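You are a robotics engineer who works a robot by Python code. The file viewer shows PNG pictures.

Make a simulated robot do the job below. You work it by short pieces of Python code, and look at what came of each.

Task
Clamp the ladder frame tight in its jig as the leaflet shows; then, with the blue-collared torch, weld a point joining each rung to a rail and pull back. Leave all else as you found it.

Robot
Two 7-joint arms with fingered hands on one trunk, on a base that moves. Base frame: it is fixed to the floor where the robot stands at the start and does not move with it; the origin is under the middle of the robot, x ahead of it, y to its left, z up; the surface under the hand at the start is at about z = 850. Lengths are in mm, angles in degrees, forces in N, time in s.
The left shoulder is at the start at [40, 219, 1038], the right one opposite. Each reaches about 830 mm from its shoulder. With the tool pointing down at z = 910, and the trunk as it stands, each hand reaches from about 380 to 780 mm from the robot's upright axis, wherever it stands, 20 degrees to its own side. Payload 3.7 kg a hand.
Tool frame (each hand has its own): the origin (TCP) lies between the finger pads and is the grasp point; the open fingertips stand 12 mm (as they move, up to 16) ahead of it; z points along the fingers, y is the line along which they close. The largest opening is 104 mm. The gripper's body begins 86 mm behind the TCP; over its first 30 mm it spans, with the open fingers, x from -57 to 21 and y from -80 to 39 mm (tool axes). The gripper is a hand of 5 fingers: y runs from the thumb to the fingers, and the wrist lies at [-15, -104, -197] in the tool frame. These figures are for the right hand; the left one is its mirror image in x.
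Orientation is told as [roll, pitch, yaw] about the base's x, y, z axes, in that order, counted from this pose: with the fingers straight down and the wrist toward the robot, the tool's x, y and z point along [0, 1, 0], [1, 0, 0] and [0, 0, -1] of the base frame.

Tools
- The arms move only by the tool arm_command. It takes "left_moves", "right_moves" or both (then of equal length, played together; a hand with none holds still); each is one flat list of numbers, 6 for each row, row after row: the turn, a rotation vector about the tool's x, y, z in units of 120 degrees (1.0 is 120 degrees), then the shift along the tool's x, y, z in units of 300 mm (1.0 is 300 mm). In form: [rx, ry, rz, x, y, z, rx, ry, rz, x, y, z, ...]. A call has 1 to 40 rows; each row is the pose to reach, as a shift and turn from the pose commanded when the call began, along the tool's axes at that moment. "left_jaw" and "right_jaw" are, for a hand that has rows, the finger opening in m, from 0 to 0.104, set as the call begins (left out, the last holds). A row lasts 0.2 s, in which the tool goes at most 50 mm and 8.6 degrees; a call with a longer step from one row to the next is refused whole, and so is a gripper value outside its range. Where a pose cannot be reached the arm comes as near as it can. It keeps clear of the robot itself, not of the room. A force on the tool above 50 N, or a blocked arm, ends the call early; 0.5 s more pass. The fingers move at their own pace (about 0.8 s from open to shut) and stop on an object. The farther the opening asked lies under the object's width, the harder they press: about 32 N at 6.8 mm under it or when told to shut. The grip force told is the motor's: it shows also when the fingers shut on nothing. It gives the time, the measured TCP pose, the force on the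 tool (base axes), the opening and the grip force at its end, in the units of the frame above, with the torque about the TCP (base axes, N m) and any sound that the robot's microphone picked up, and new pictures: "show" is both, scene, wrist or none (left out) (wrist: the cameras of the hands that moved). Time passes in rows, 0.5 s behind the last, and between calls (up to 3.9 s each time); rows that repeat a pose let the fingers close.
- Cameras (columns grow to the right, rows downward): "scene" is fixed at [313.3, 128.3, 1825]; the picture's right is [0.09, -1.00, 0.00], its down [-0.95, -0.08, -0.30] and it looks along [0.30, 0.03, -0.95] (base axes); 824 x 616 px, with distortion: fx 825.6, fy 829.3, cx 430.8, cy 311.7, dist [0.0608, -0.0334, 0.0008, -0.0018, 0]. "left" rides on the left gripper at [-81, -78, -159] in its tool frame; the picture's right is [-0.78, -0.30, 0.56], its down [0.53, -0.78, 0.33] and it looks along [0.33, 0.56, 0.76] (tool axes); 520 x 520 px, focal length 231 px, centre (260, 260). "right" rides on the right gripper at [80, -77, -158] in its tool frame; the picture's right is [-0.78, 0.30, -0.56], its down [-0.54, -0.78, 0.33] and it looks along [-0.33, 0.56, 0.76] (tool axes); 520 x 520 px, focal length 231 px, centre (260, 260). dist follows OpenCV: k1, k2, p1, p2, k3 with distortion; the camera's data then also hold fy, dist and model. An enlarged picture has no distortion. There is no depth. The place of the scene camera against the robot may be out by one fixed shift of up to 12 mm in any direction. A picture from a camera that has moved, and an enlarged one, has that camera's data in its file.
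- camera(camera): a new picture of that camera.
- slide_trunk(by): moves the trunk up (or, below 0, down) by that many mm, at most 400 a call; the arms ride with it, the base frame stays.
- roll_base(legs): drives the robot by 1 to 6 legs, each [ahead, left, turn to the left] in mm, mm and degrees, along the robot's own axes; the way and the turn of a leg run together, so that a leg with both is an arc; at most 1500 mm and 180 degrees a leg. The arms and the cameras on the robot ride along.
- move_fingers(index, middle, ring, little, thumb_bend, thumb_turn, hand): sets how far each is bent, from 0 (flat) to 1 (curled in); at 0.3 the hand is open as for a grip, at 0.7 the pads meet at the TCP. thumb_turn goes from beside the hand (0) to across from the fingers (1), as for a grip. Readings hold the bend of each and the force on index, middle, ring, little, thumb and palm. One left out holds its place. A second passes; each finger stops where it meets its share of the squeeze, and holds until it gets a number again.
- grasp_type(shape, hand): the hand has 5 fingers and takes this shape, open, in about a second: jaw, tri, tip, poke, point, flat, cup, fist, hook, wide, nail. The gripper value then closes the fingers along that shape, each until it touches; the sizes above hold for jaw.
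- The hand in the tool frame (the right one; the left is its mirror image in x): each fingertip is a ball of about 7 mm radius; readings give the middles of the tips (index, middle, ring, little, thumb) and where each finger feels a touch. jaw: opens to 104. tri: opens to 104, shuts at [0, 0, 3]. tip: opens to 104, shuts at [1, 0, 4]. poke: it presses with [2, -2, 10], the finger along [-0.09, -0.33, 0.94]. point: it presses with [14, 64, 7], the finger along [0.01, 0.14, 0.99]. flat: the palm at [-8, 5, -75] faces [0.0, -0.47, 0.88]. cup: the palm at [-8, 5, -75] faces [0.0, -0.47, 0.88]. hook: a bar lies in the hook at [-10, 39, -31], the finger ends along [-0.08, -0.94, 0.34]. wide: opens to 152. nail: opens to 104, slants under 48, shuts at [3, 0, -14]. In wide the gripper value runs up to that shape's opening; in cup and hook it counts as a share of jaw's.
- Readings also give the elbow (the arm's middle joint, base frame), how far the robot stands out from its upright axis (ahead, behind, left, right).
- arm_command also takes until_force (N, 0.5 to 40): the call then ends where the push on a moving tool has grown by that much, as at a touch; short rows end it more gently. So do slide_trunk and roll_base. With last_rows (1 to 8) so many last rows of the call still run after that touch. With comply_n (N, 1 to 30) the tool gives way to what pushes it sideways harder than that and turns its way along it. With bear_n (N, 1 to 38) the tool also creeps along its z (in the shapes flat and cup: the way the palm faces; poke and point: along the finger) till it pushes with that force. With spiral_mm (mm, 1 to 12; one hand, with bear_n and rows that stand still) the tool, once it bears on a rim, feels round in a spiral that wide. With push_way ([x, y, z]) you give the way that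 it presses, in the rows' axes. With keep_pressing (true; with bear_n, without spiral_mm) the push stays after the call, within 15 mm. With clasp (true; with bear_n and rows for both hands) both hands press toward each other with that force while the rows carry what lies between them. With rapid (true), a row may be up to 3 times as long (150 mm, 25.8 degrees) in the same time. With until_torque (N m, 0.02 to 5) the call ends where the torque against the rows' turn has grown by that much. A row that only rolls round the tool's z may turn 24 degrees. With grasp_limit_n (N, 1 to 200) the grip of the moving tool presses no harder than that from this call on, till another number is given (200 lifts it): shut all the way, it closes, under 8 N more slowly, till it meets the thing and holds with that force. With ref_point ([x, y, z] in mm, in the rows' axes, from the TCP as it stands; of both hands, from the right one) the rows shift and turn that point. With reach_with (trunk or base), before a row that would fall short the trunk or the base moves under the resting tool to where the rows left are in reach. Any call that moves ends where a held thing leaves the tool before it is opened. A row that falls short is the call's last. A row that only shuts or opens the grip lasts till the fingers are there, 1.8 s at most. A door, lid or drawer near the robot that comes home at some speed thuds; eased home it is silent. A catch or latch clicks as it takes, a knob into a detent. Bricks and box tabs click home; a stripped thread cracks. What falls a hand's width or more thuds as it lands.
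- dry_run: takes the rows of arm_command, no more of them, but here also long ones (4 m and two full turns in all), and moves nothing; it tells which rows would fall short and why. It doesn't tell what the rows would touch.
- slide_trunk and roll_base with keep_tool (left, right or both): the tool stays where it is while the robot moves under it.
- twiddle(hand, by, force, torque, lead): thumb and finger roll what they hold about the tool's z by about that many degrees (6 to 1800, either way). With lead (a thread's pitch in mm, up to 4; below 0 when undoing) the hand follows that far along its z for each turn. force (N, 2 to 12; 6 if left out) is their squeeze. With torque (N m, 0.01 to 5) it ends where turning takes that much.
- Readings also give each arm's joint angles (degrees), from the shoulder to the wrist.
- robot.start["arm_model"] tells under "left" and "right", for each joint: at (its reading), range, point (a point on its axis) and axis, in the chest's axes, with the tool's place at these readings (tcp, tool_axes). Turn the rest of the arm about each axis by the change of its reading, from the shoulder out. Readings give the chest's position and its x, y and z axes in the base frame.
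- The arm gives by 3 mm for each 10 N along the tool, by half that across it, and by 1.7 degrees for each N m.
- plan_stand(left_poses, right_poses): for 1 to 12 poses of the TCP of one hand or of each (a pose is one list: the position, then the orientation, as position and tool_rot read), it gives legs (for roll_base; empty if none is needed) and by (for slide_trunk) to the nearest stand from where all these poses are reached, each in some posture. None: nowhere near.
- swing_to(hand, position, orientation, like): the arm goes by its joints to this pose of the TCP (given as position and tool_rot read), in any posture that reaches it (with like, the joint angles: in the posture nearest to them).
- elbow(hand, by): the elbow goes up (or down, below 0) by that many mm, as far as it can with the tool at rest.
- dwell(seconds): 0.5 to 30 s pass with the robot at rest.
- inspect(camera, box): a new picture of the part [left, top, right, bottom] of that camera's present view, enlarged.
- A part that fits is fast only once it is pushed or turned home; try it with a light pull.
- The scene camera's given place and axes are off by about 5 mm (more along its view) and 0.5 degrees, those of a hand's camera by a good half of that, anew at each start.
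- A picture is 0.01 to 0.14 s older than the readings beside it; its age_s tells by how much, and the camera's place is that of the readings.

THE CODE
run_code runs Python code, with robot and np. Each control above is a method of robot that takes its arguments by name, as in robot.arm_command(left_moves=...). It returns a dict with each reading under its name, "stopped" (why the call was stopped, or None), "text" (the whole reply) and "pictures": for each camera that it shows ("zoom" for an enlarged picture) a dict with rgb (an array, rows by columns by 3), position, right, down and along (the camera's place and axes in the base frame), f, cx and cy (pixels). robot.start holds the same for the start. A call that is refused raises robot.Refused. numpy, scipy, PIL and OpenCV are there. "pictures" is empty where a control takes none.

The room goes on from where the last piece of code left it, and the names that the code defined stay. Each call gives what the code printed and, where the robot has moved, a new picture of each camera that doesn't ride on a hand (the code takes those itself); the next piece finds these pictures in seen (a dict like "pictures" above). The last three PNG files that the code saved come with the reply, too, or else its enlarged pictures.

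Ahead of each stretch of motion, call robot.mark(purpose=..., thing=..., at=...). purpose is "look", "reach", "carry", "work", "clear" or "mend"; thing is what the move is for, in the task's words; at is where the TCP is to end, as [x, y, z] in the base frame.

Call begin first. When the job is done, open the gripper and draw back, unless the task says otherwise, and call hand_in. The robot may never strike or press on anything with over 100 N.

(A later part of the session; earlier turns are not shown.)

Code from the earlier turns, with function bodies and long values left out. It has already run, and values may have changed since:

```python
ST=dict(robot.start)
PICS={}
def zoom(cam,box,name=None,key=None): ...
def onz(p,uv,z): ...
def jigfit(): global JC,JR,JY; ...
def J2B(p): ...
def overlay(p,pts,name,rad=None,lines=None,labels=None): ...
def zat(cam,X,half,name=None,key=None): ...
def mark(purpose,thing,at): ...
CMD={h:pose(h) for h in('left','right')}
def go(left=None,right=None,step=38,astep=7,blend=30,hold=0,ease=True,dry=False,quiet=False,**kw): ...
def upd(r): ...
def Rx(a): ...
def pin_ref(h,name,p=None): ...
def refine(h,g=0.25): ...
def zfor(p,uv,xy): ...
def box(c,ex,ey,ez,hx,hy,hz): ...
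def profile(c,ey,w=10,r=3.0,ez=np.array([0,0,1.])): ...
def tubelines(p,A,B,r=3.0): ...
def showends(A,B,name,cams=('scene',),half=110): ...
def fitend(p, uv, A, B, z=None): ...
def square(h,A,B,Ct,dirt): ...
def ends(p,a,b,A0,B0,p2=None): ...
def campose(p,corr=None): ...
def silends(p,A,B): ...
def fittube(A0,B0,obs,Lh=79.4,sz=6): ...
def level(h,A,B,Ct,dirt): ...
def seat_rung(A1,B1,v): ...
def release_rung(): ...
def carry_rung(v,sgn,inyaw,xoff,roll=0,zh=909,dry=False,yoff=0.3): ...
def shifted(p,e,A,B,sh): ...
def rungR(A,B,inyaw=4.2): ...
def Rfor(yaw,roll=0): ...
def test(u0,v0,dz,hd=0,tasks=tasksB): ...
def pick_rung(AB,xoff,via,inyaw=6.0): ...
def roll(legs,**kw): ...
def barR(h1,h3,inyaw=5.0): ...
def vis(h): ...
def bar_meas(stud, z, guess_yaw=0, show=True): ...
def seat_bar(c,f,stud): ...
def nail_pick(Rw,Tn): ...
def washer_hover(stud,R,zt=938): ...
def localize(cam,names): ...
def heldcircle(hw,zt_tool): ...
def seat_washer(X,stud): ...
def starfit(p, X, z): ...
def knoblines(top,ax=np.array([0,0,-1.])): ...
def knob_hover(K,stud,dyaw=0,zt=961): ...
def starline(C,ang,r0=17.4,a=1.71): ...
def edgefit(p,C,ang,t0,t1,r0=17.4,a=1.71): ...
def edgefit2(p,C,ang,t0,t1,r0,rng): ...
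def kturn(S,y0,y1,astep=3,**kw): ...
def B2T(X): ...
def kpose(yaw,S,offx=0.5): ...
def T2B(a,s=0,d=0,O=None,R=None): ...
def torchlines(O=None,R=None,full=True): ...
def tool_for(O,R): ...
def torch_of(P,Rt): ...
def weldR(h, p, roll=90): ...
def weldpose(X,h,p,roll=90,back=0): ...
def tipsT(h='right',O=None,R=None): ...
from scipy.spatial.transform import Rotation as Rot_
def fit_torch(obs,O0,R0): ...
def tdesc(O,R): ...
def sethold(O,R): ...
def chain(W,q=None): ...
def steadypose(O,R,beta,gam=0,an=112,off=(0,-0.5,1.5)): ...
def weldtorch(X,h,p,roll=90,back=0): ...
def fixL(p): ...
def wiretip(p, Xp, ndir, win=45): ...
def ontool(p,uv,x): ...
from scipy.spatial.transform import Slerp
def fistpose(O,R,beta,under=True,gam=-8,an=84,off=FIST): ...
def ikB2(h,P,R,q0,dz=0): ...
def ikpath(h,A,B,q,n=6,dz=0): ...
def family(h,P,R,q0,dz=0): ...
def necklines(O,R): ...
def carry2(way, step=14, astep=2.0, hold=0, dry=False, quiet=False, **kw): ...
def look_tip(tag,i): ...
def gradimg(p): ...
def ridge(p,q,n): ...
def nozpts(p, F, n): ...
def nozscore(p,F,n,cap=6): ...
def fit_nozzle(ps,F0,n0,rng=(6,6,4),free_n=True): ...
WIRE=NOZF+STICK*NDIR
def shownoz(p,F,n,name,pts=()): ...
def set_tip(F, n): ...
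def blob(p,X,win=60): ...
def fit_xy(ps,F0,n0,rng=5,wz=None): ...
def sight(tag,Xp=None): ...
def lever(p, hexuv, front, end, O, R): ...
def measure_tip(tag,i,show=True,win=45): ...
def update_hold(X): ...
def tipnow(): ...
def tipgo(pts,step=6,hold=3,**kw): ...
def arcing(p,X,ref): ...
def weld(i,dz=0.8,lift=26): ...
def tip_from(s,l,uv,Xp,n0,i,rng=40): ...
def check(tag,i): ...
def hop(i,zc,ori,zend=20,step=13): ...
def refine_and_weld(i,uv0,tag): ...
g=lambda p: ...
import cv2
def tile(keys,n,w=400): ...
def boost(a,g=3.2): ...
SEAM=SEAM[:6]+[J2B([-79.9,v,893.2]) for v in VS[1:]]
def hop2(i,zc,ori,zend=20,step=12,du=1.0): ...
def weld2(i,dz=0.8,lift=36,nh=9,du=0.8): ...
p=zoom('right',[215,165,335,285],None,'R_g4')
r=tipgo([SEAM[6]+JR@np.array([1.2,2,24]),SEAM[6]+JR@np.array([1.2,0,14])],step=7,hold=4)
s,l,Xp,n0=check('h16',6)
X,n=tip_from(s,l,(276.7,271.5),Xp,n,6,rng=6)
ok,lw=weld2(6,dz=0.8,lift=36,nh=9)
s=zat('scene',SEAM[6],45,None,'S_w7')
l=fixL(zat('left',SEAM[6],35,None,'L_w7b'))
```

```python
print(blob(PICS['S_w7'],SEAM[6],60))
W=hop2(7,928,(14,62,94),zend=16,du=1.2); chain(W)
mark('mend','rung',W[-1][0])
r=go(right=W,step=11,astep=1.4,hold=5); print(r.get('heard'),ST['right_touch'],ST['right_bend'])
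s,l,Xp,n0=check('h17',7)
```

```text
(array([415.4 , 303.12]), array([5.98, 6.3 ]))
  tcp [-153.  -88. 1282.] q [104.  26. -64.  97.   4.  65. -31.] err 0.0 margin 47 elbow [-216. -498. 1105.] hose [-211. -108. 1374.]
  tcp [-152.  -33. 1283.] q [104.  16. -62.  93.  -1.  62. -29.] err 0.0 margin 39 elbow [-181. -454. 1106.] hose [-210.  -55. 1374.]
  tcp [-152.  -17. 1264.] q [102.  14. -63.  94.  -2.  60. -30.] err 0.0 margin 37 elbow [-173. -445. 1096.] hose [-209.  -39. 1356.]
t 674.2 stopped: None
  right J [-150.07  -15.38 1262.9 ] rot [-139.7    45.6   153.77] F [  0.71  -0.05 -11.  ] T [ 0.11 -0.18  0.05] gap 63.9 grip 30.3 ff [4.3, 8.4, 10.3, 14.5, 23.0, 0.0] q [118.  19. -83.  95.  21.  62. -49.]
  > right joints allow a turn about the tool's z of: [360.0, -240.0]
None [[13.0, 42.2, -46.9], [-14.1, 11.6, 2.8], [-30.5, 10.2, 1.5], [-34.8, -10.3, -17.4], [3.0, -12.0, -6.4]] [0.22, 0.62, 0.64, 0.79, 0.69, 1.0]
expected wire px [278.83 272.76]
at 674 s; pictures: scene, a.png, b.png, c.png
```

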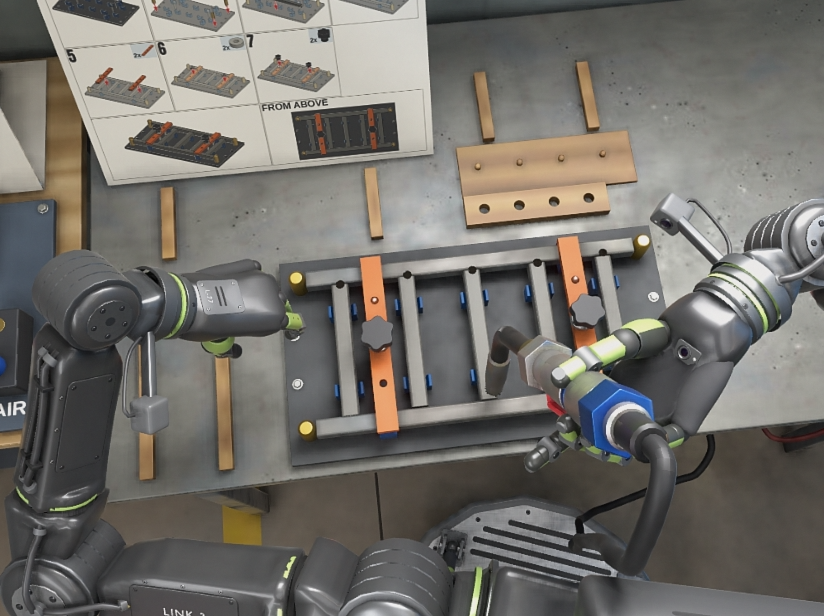

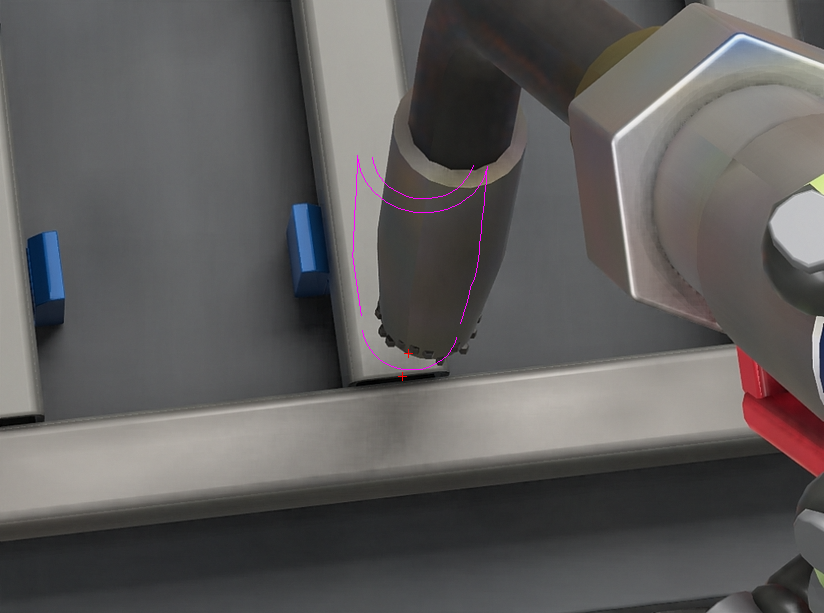

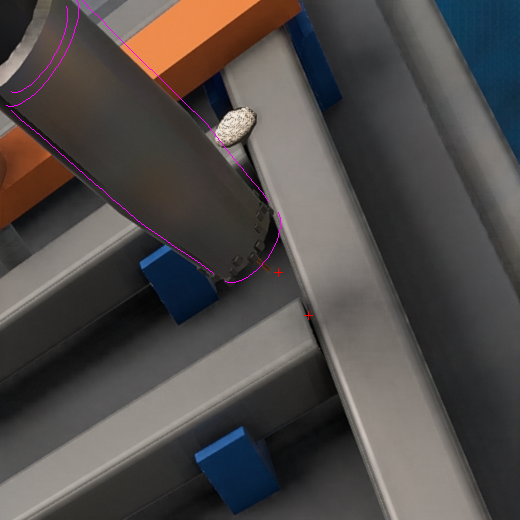

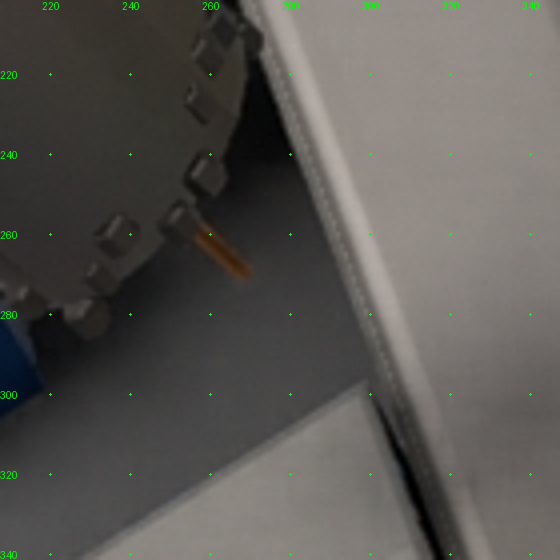

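```python
s,l,_,_=sight('h17b'); uv,sc_=wiretip(l,onz(l,(269.7,270.3),Xp[2]),n0,10); print(uv,sc_)
if np.linalg.norm(uv-[269.7,270.3])<4:
    X,n=tip_from(s,l,uv,Xp,n,7,rng=10); X,n=tip_from(s,l,uv,X,n,7,rng=4); update_hold(X)
    if np.linalg.norm((JR.T@(X-SEAM[7]))[:2])<6:
        ok,lw=weld2(7,dz=0.8,lift=36,nh=9)
        cv2.imwrite('b.png',lw['rgb'][:,:,::-1])
        s=zat('scene',SEAM[7],45,None,'S_w8'); cv2.imwrite('a.png',s['rgb'][:,:,::-1])
        l=fixL(zat('left',SEAM[7],35,None,'L_w8b')); cv2.imwrite('c.png',l['rgb'][:,:,::-1])
```

```text
[270.96 272.15] 21.030405422881213
tip [-76.63  -3.   908.2 ] to seam [ 2.97 -3.   15.  ] score 20.4 dir [-0.27  0.04 -0.96]
tip [-76.63  -3.   908.2 ] to seam [ 2.97 -3.   15.  ] score 20.4 dir [-0.27  0.04 -0.96]
t 676.1 stopped: None
  right J [-154.2   -14.11 1248.5 ] rot [-139.7    45.5   153.77] F [  0.22   0.06 -10.4 ] T [ 0.12 -0.23 -0.03] gap 63.9 grip 30.2 ff [4.3, 8.4, 10.3, 14.4, 22.9, 0.0] q [116.  19. -83.  98.  20.  61. -50.]
  > right joints allow a turn about the tool's z of: [360.0, -240.0]
arc? (0.012755102040816327, 81.6215986394558)
t 679.8 stopped: None
  right J [-153.1   -11.78 1286.2 ] rot [-139.6    45.6   153.77] F [ -0.34  -1.15 -11.1 ] T [ 0.11 -0.19  0.  ] gap 64.0 grip 30.8 ff [4.1, 8.4, 10.3, 14.3, 22.8, 0.0] q [120.  18. -82.  93.  22.  63. -47.]
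  > right joints allow a turn about the tool's z of: [360.0, -240.0]
arc from about 675.6 lifted by 679.8 None
at 680 s; pictures: scene, b.png, a.png, c.png
```

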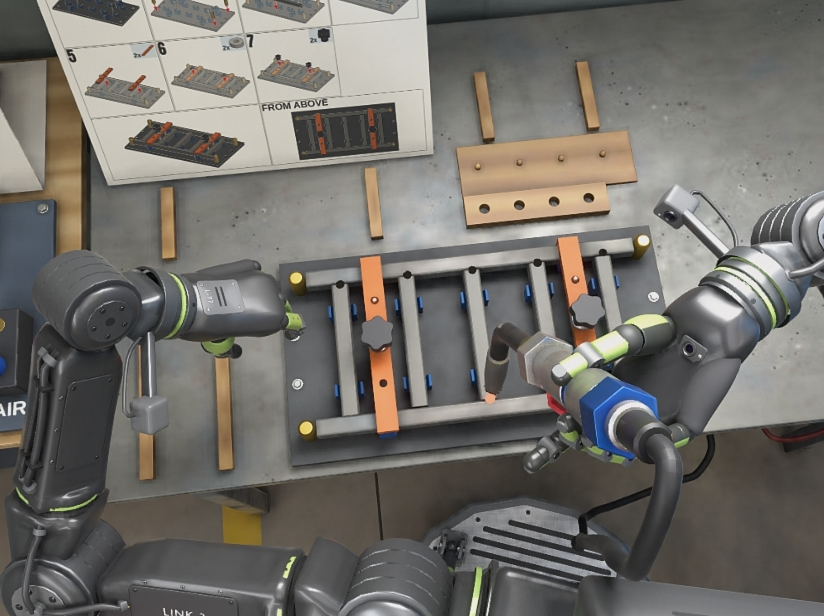

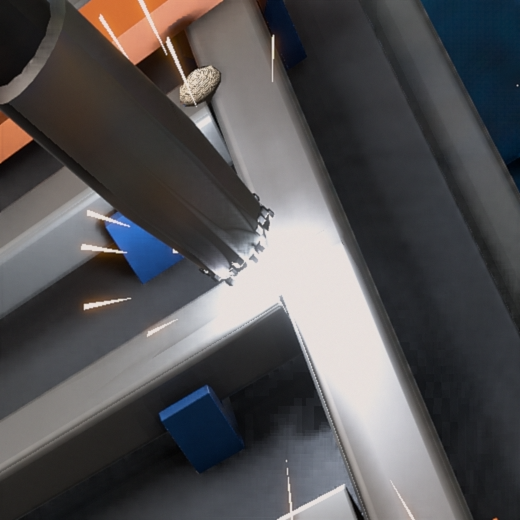

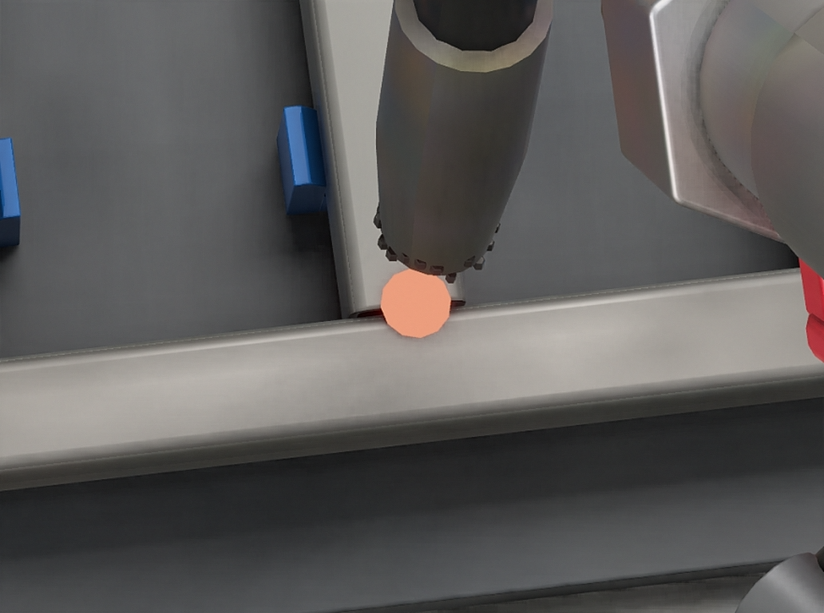

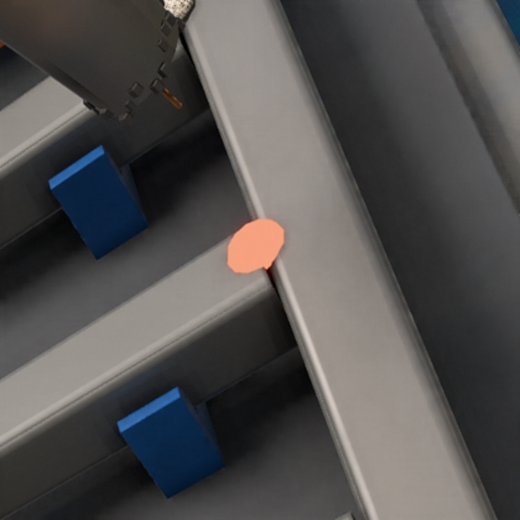

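```python
print(blob(PICS['S_w8'],SEAM[7],60))
def hop3(i,zc,Rn,zend=16,du=1.2):
    X0=tipnow(); O,R=torch_of(*CMD['right']); sl=Slerp([0,1],Rot_.from_matrix([R,Rn])); W=[]; Xe=SEAM[i]+JR@np.array([du,0,zend])
    for t,z in((0.12,zc),(0.82,zc)):
        X=X0+(Xe-X0)*t; X[2]=z; Rr=sl(t).as_matrix(); W.append(tool_for(X-Rr@WIRE,Rr)+(12,))
    W.append(tool_for(Xe-Rn@WIRE,Rn)); return W
lean=lambda a: JR@Rx(a)@JR.T
W=hop3(8,928,lean(7)@weldR(14,62,94),zend=18); chain(W)
mark('mend','rung',W[-1][0])
r=go(right=W,step=10,astep=1.2,hold=5); print(r.get('heard'),ST['right_touch'],ST['right_bend'])
s,l,Xp,n0=check('h18',8)
```

```text
(array([415.21, 303.08]), array([5.61, 5.95]))
  tcp [-154.  -10. 1283.] q [108.  14. -67.  93.   6.  60. -35.] err 0.0 margin 37 elbow [-181. -443. 1127.] hose [-211.  -32. 1374.]
  tcp [-152.   14. 1280.] q [103.  10. -66.  94.   4.  54. -39.] err 0.0 margin 33 elbow [-163. -424. 1106.] hose [-209.  -17. 1368.]
  tcp [-152.   20. 1262.] q [101.   9. -66.  96.   4.  52. -42.] err 0.0 margin 32 elbow [-159. -423. 1091.] hose [-209.  -13. 1350.]
t 682.8 stopped: None
  right J [-152.53   20.69 1262.2 ] rot [-148.3    41.7   148.27] F [  0.09  -0.53 -11.3 ] T [ 0.1  -0.17  0.02] gap 64.0 grip 29.3 ff [4.4, 8.0, 10.3, 14.3, 22.0, 0.0] q [112.  13. -80.  96.  23.  55. -57.]
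  > right joints allow a turn about the tool's z of: [360.0, -230.0]
None [[13.2, 40.9, -47.9], [-13.2, 12.5, 2.9], [-30.8, 10.6, 0.7], [-35.3, -9.3, -17.5], [3.8, -12.4, -7.1]] [0.22, 0.62, 0.64, 0.79, 0.69, 1.0]
expected wire px [282.29 274.65]
at 683 s; pictures: scene, a.png, b.png, c.png
```

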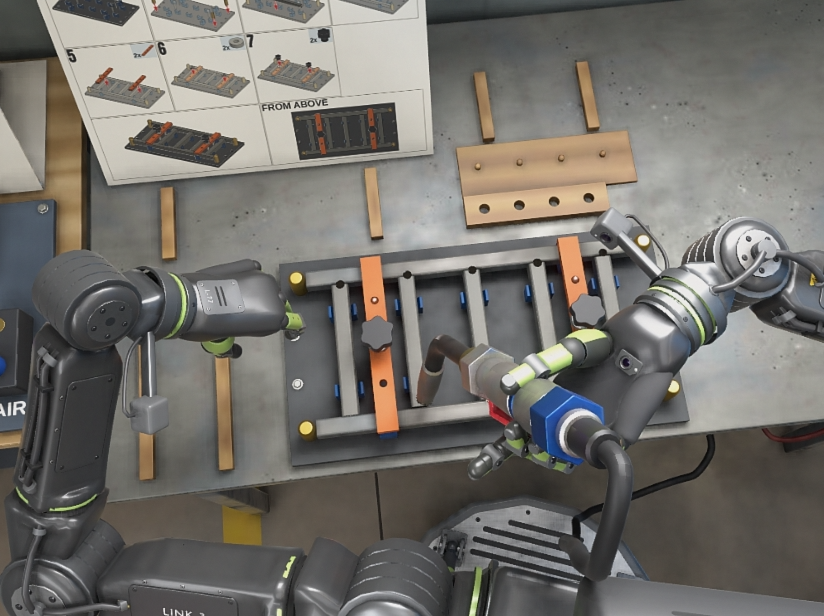

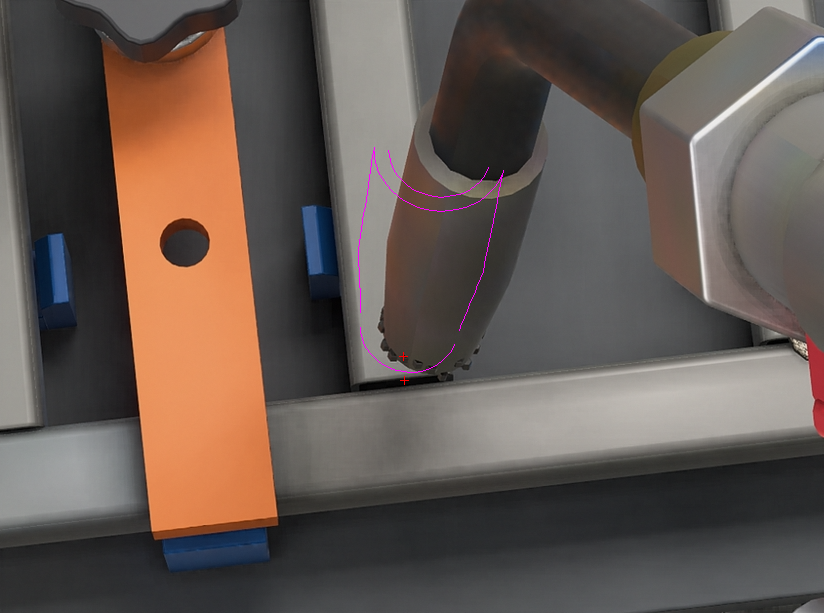

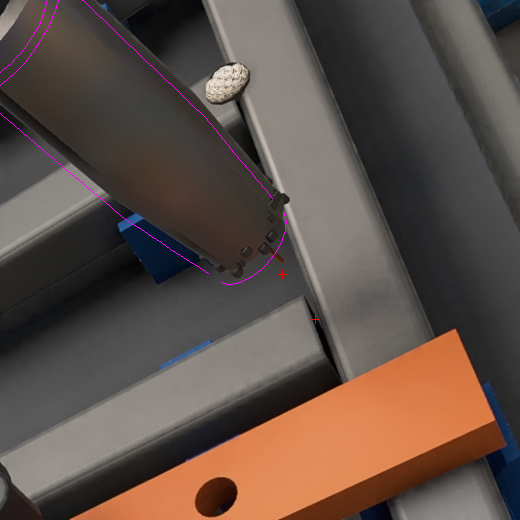

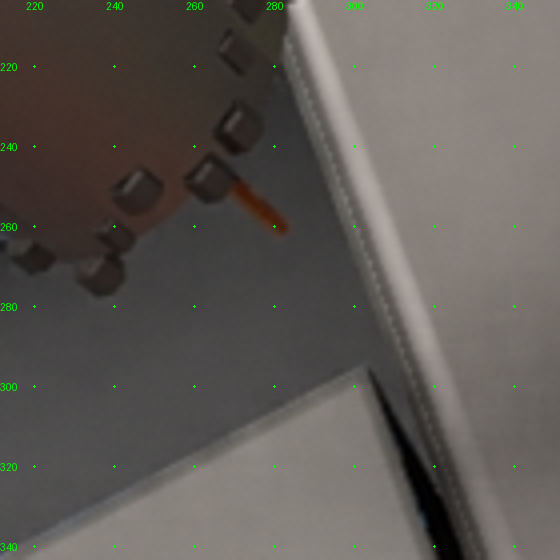

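```python
n0=n0+JR@np.array([-0.02,0.07,0]); n0/=np.linalg.norm(n0)
s,l,_,_=sight('h18b'); uv0=np.array([282.5,261]); uv,sc_=wiretip(l,onz(l,uv0,Xp[2]),n0,10); print(uv,sc_)
if np.linalg.norm(uv-uv0)<4:
    uv=(uv+uv0)/2
    X,n=tip_from(s,l,uv,Xp,n0,8,rng=10); X,n=tip_from(s,l,uv,X,n,8,rng=4); update_hold(X)
    if np.linalg.norm((JR.T@(X-SEAM[8]))[:2])<6:
        ok,lw=weld2(8,dz=0.8,lift=40,nh=9,du=0.5)
        cv2.imwrite('b.png',lw['rgb'][:,:,::-1])
        s=zat('scene',SEAM[8],45,None,'S_w9'); cv2.imwrite('a.png',s['rgb'][:,:,::-1])
        l=fixL(zat('left',SEAM[8],35,None,'L_w9b')); cv2.imwrite('c.png',l['rgb'][:,:,::-1])
```

```text
[286.9 265.7] 18.46739664077863
at 683 s; pictures: 1902_zoom.png, 1904_zoom.png
```

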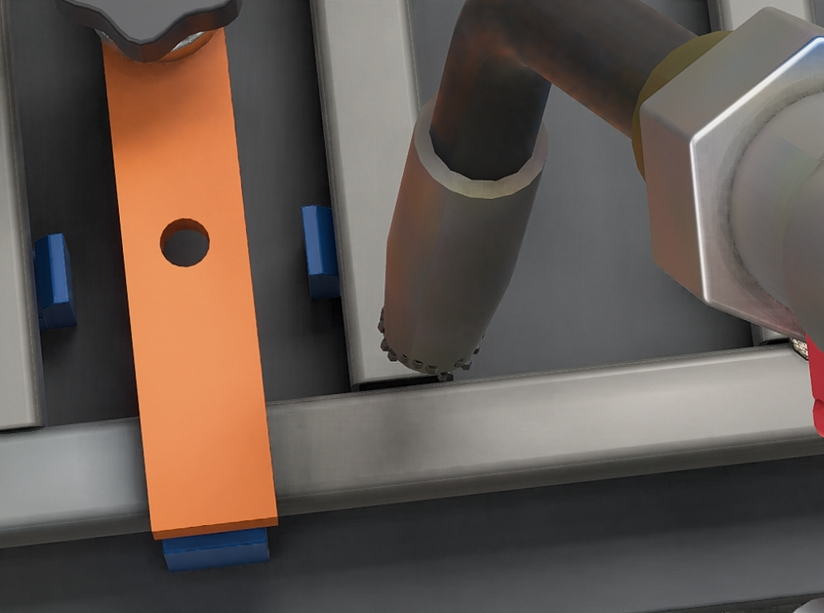

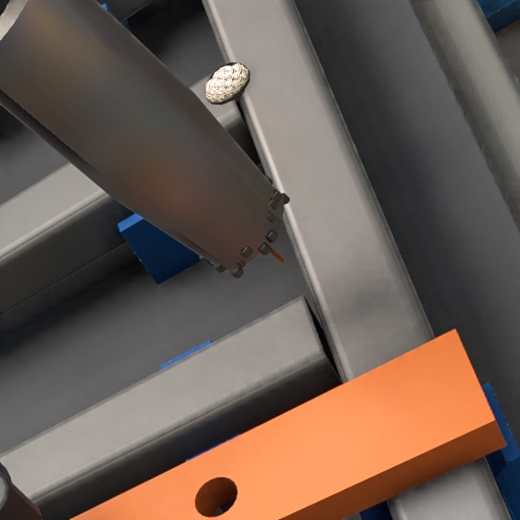

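```python
uv=uv0
X,n=tip_from(s,l,uv,Xp,n0,8,rng=10); X,n=tip_from(s,l,uv,X,n,8,rng=4); update_hold(X)
if np.linalg.norm((JR.T@(X-SEAM[8]))[:2])<6:
    ok,lw=weld2(8,dz=0.8,lift=40,nh=9,du=0.5)
    cv2.imwrite('b.png',lw['rgb'][:,:,::-1])
    s=zat('scene',SEAM[8],45,None,'S_w9'); cv2.imwrite('a.png',s['rgb'][:,:,::-1])
    l=fixL(zat('left',SEAM[8],35,None,'L_w9b')); cv2.imwrite('c.png',l['rgb'][:,:,::-1])
```

```text
tip [-79.22  77.18 911.73] to seam [ 0.18 -2.92 18.53] score 19.5 dir [-0.27  0.16 -0.95]
tip [-79.22  77.18 911.73] to seam [ 0.18 -2.92 18.53] score 19.5 dir [-0.27  0.16 -0.95]
t 684.7 stopped: None
  right J [-152.71   24.2  1244.  ] rot [-148.3    41.6   148.27] F [  0.45   0.21 -10.7 ] T [ 0.06 -0.18  0.02] gap 64.0 grip 29.1 ff [4.4, 7.8, 10.0, 13.9, 21.8, 0.0] q [110.  13. -81.  98.  22.  54. -59.]
  > right joints allow a turn about the tool's z of: [240.0, -230.0]
arc? (0.0, 75.53869047619048)
t 688.4 stopped: None
  right J [-152.35   23.51 1283.6 ] rot [-148.2    41.9   148.27] F [  0.19  -1.06 -10.7 ] T [ 0.1  -0.22  0.03] gap 64.1 grip 29.0 ff [4.3, 7.9, 10.2, 13.9, 21.6, 0.1] q [115.  12. -79.  93.  24.  56. -55.]
  > right joints allow a turn about the tool's z of: [230.0, -230.0]
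arc from about 684.2 lifted by 688.4 None
at 688 s; pictures: scene, b.png, a.png, c.png
```

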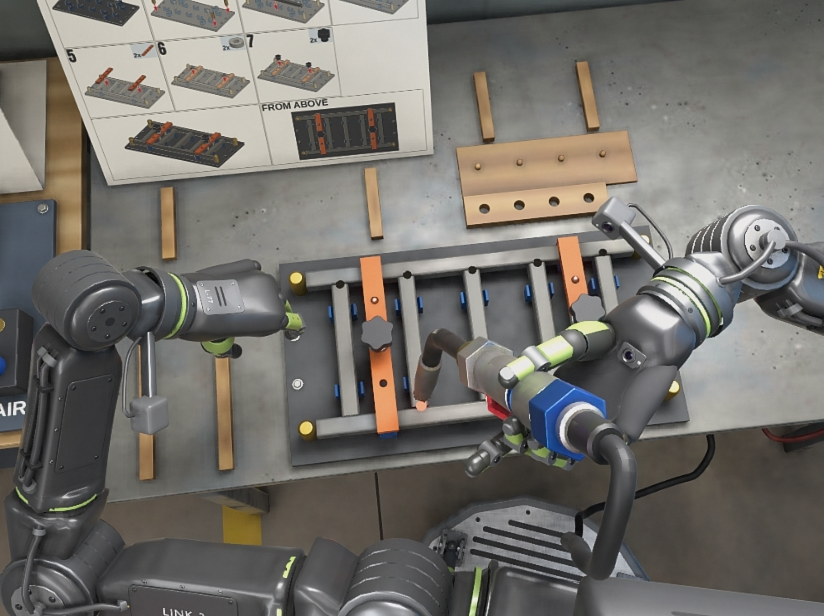

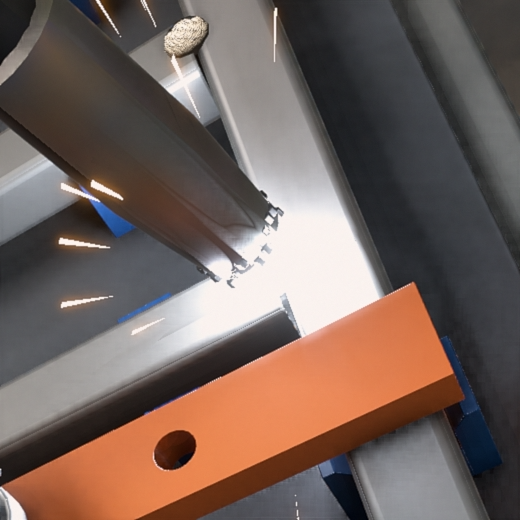

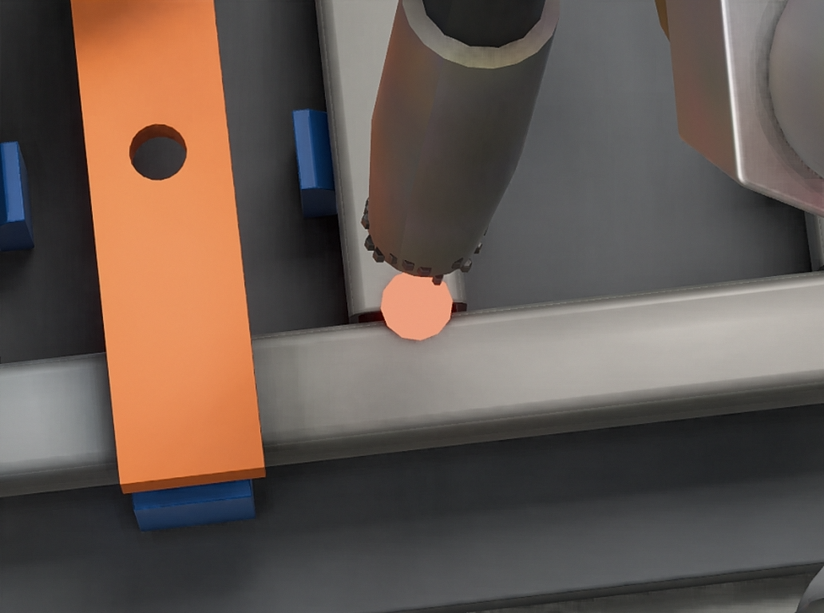

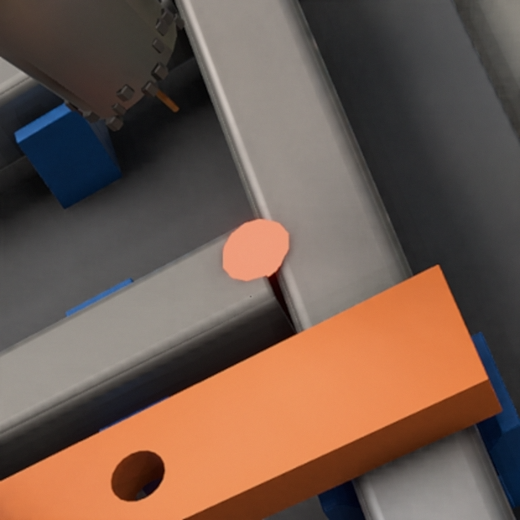

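```python
W=hop3(9,934,lean(7)@weldR(14,62,94),zend=18,du=0.5); chain(W)
d=go(right=W,step=10,astep=1.2,dry=True)
if 'every row is in reach' in d['text']:
    mark('mend','rung',W[-1][0])
    r=go(right=W,step=10,astep=1.2,hold=5); print(r.get('heard'),ST['right_touch'],ST['right_bend'])
    s,l,Xp,n0=check('h19',9)
```

```text
tcp [-152.   32. 1284.] q [107.   8. -70.  92.  12.  53. -46.] err 0.0 margin 31 elbow [-165. -413. 1125.] hose [-209.   -0. 1373.]
  tcp [-153.   87. 1284.] q [109.  -0. -72.  87.  13.  50. -49.] err 0.0 margin 23 elbow [-152. -369. 1135.] hose [-210.   54. 1373.]
  tcp [-153.  101. 1261.] q [108.  -2. -74.  89.  13.  48. -53.] err 0.0 margin 21 elbow [-147. -361. 1126.] hose [-210.   67. 1350.]
11 rows; every row is in reach
right fingertips at the last pose, as now bent (base frame): [[365.0, 175.0, 1210.0], [387.0, 152.0, 1259.0], [379.0, 136.0, 1266.0], [399.0, 108.0, 1265.0], [418.0, 158.0, 1266.0]]
t 691.6 stopped: None
  right J [-154.04  100.8  1259.9 ] rot [-149.2    41.6   147.77] F [  0.55  -0.32 -11.7 ] T [ 0.1  -0.2   0.04] gap 64.1 grip 28.6 ff [4.3, 7.7, 10.1, 13.8, 21.2, 0.1] q [114.  -0. -80.  89.  24.  50. -60.]
  > right joints allow a turn about the tool's z of: [240.0, -190.0]
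None [[12.8, 40.8, -48.6], [-15.0, 11.6, 2.8], [-30.7, 10.6, 1.3], [-35.4, -9.5, -18.2], [2.7, -12.4, -7.9]] [0.22, 0.62, 0.64, 0.79, 0.69, 1.0]
expected wire px [286.97 272.87]
at 692 s; pictures: scene, a.png, b.png, c.png
```

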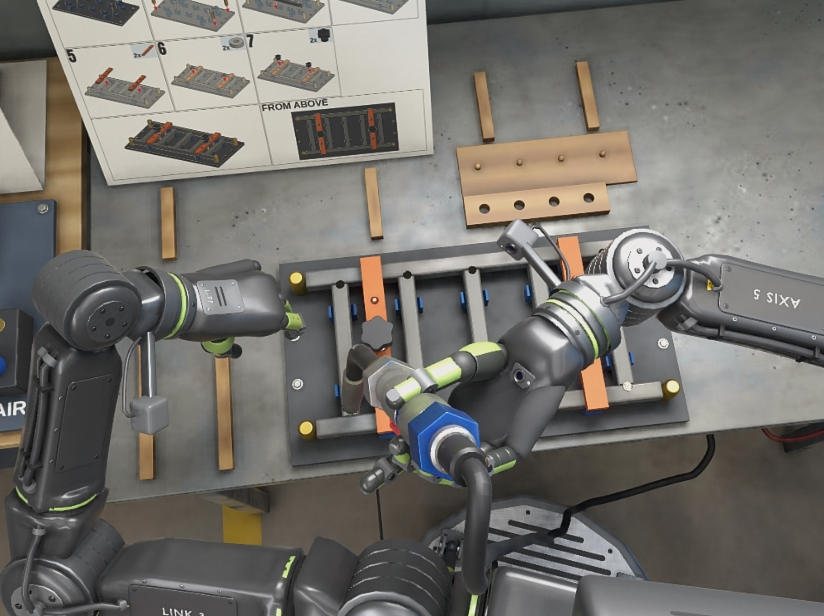

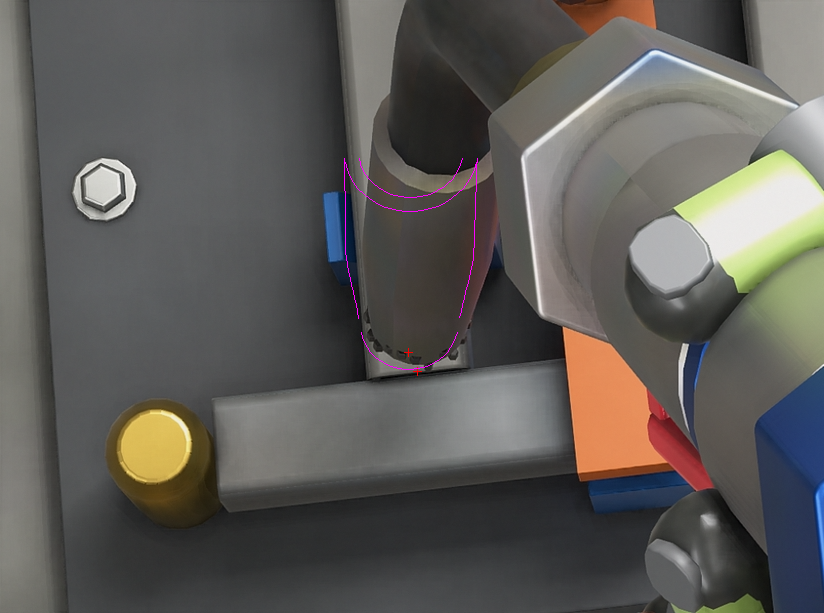

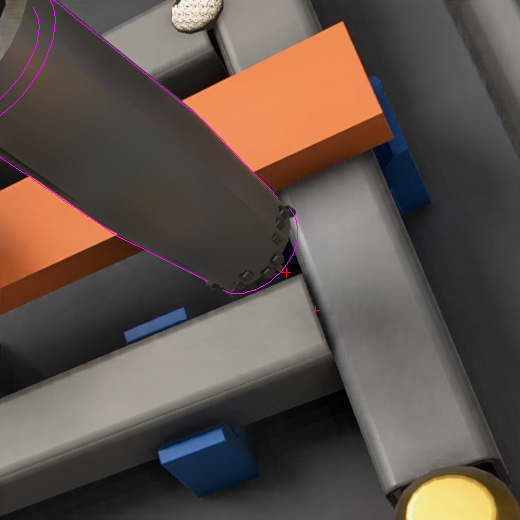

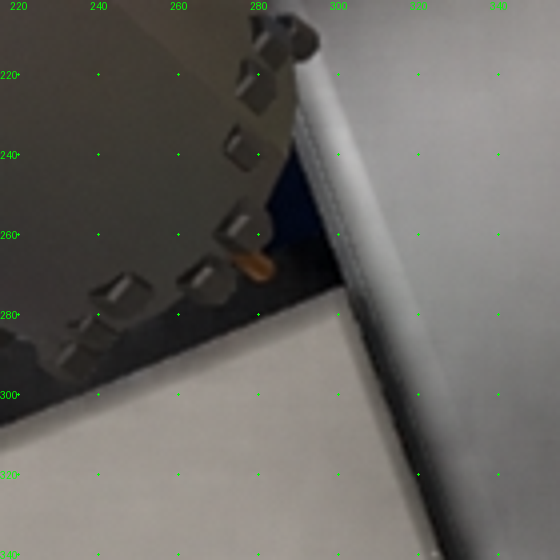

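```python
X,n=tip_from(s,l,(282.5,270),Xp,n,9,rng=8); X,n=tip_from(s,l,(282.5,270),X,n,9,rng=4); print('seen minus model',JR.T@(X-Xp))
if np.linalg.norm(X-Xp)<4:
    update_hold(X)
    ok,lw=weld2(9,dz=0.8,lift=46,nh=9,du=0.0)
    cv2.imwrite('b.png',lw['rgb'][:,:,::-1])
    s=zat('scene',SEAM[9],45,None,'S_w10'); cv2.imwrite('a.png',s['rgb'][:,:,::-1])
    l=fixL(zat('left',SEAM[9],45,None,'L_w10b')); cv2.imwrite('c.png',l['rgb'][:,:,::-1])
```

```text
tip [-79.   159.38 910.87] to seam [ 1.1  -1.12 17.67] score 17.9 dir [-0.27  0.15 -0.95]
tip [-79.   159.38 910.87] to seam [ 1.1  -1.12 17.67] score 17.9 dir [-0.27  0.15 -0.95]
seen minus model [ 0.6  -1.12 -0.33]
t 693.3 stopped: None
  right J [-155.02  103.46 1243.  ] rot [-149.2    41.6   147.77] F [  0.29  -0.06 -10.2 ] T [ 0.11 -0.16  0.01] gap 64.1 grip 28.6 ff [4.3, 7.8, 10.1, 13.4, 21.1, 0.0] q [111.  -0. -80.  91.  23.  48. -62.]
  > right joints allow a turn about the tool's z of: [240.0, -190.0]
arc? (0.0, 70.281037414966)
t 697.0 stopped: None
  right J [-153.84  101.27 1287.8 ] rot [-148.9    41.7   147.97] F [ -0.62  -0.99 -11.2 ] T [ 0.12 -0.21  0.03] gap 64.1 grip 28.4 ff [4.1, 7.7, 10.2, 13.6, 21.0, 0.1] q [116.  -1. -78.  86.  25.  51. -57.]
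  > right joints allow a turn about the tool's z of: [230.0, -180.0]
arc from about 692.8 lifted by 697.0 None
at 697 s; pictures: scene, b.png, a.png, c.png
```

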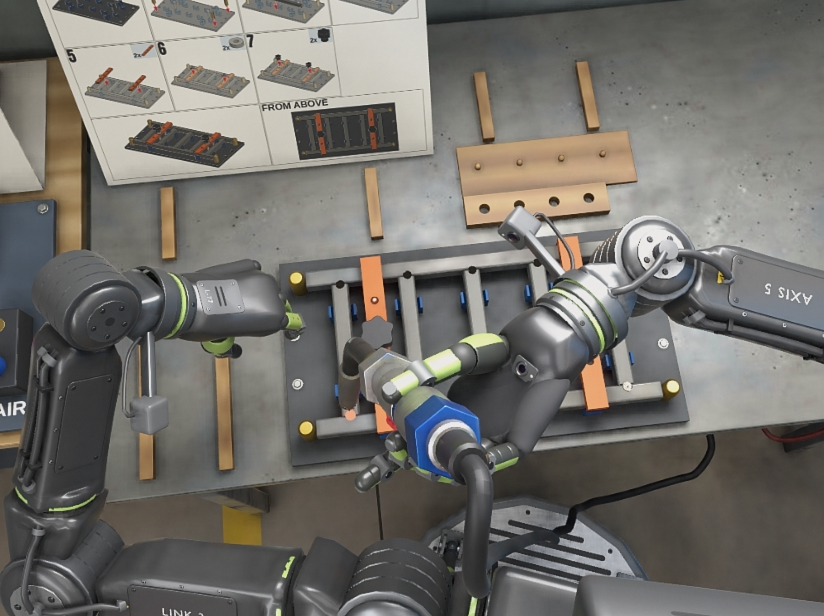

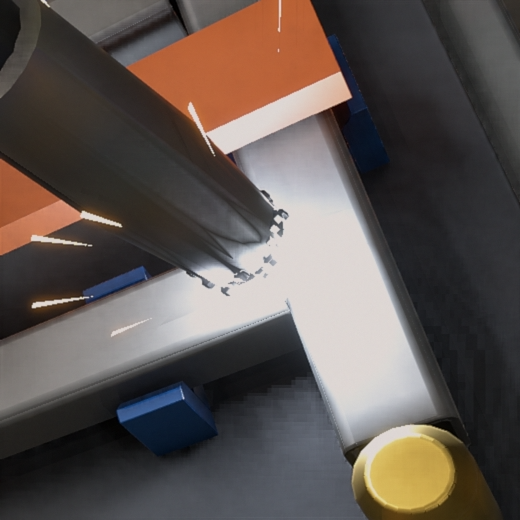

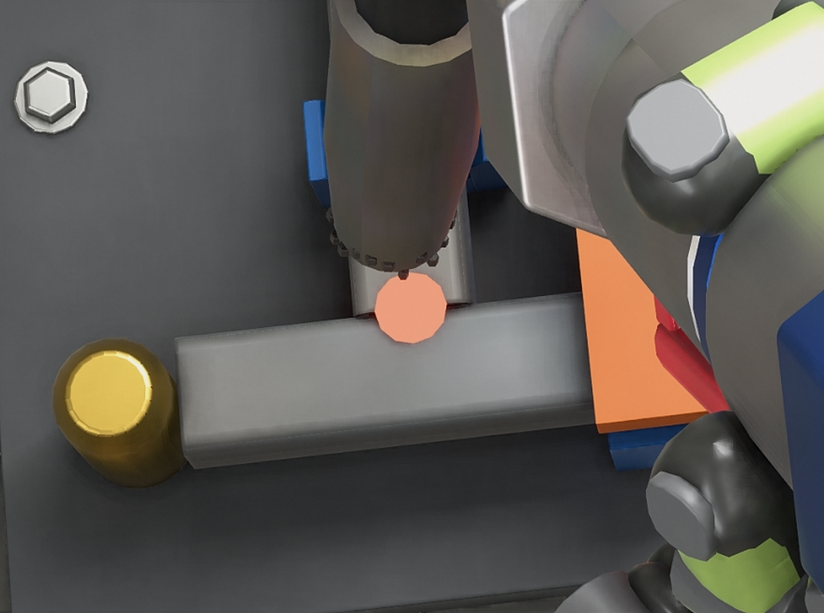

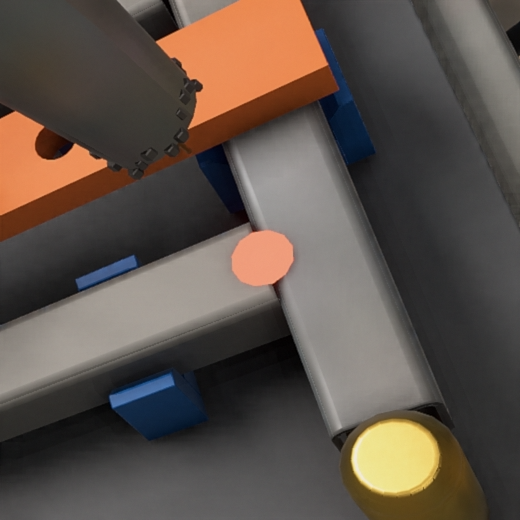

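```python
SEAM=SEAM[:10]+[J2B([79.4,-155.8,893.2])]
p0=zat('scene',SEAM[10],16,None,'S_f10'); overlay(p0,[SEAM[10]],'a.png',lines=[[J2B([79.4,-175,893.2]),J2B([79.4,-146,893.2])]])
p1=fixL(zat('left',SEAM[10],22,None,'L_f10')); overlay(p1,[SEAM[10],SEAM[10]+[0,0,14],SEAM[10]+[0,0,24]],'b.png')
O,R=torch_of(*CMD['right']); Rn=weldR(4,55,94); sl=Slerp([0,1],Rot_.from_matrix([R,Rn])); W=[]
for t,X_,b in ((0.1,J2B([-78,125,962]),20),(0.5,J2B([-15,5,968]),40),(0.92,J2B([72,-140,950]),20),(1,SEAM[10]+[0,0,26],None)):
    Rr=sl(t).as_matrix(); W.append(tool_for(X_-Rr@WIRE,Rr)+((b,) if b else ()))
chain(W); d=go(right=W,step=18,astep=1.5,dry=True)
```

```text
tcp [-157.   71. 1312.] q [113.   3. -71.  87.  14.  51. -47.] err 0.0 margin 26 elbow [-164. -381. 1157.] hose [-216.   40. 1400.]
  tcp [-112.  -29. 1316.] q [107.  13. -64.  84.   2.  63. -36.] err 0.0 margin 36 elbow [-178. -439. 1128.] hose [-177.  -52. 1402.]
  tcp [ -43. -151. 1294.] q [103.  20. -62.  69.  -5.  84. -35.] err 0.0 margin 31 elbow [-192. -473. 1103.] hose [-113. -166. 1378.]
  tcp [ -39. -163. 1262.] q [ 99.  23. -62.  72.  -6.  84. -37.] err 0.0 margin 31 elbow [-198. -486. 1083.] hose [-109. -175. 1346.]
20 rows; every row is in reach
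right fingertips at the last pose, as now bent (base frame): [[541.0, -57.0, 1205.0], [554.0, -79.0, 1258.0], [542.0, -93.0, 1264.0], [556.0, -123.0, 1268.0], [584.0, -78.0, 1269.0]]
at 697 s; pictures: scene, a.png, b.png
```

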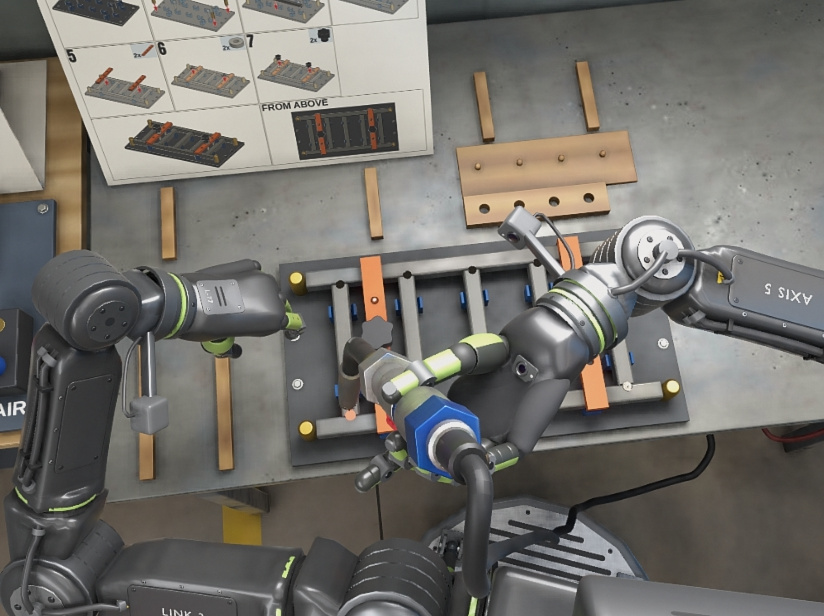

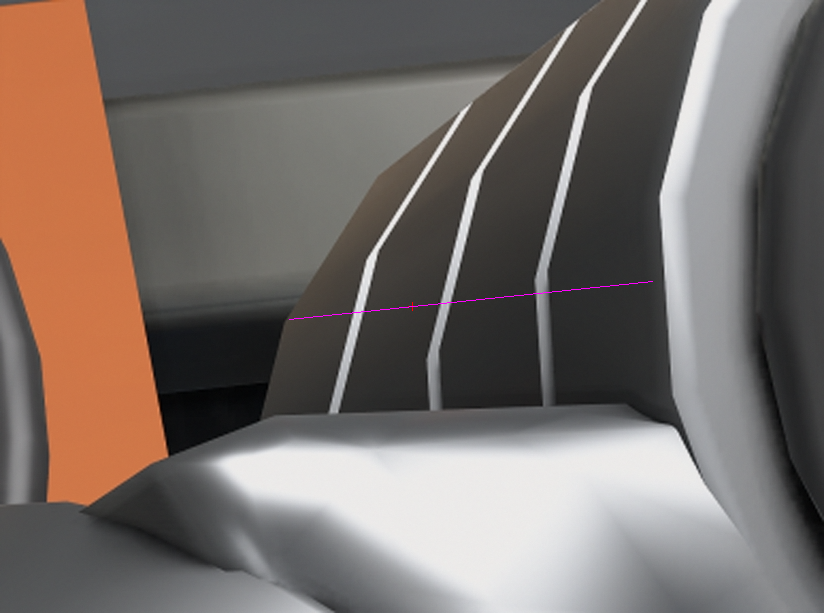

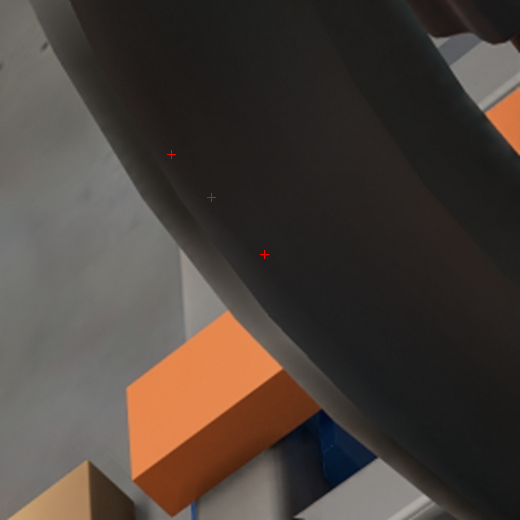

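```python
mark('mend','rung',W[-1][0])
r=go(right=W,step=17,astep=1.4,hold=6); print(r.get('heard'),ST['right_touch'],ST['right_bend'])
s,l,Xp,n0=check('h20',10)
```

```text
t 703.3 stopped: None
  right J [ -37.89 -161.27 1261.4 ] rot [-147.8    49.9   138.57] F [ -0.68   0.65 -11.7 ] T [ 0.06 -0.11  0.02] gap 64.0 grip 28.4 ff [4.5, 8.1, 10.7, 12.7, 20.0, 0.0] q [113.  26. -87.  73.  13.  84. -51.]
  > right joints allow a turn about the tool's z of: [250.0, -170.0]
None [[13.3, 41.5, -49.1], [-13.9, 12.2, 2.9], [-30.4, 10.5, 0.6], [-35.3, -10.4, -17.8], [3.1, -11.9, -7.5]] [0.22, 0.62, 0.64, 0.78, 0.69, 1.0]
expected wire px [276.72 279.79]
at 703 s; pictures: scene, a.png, b.png, c.png
```

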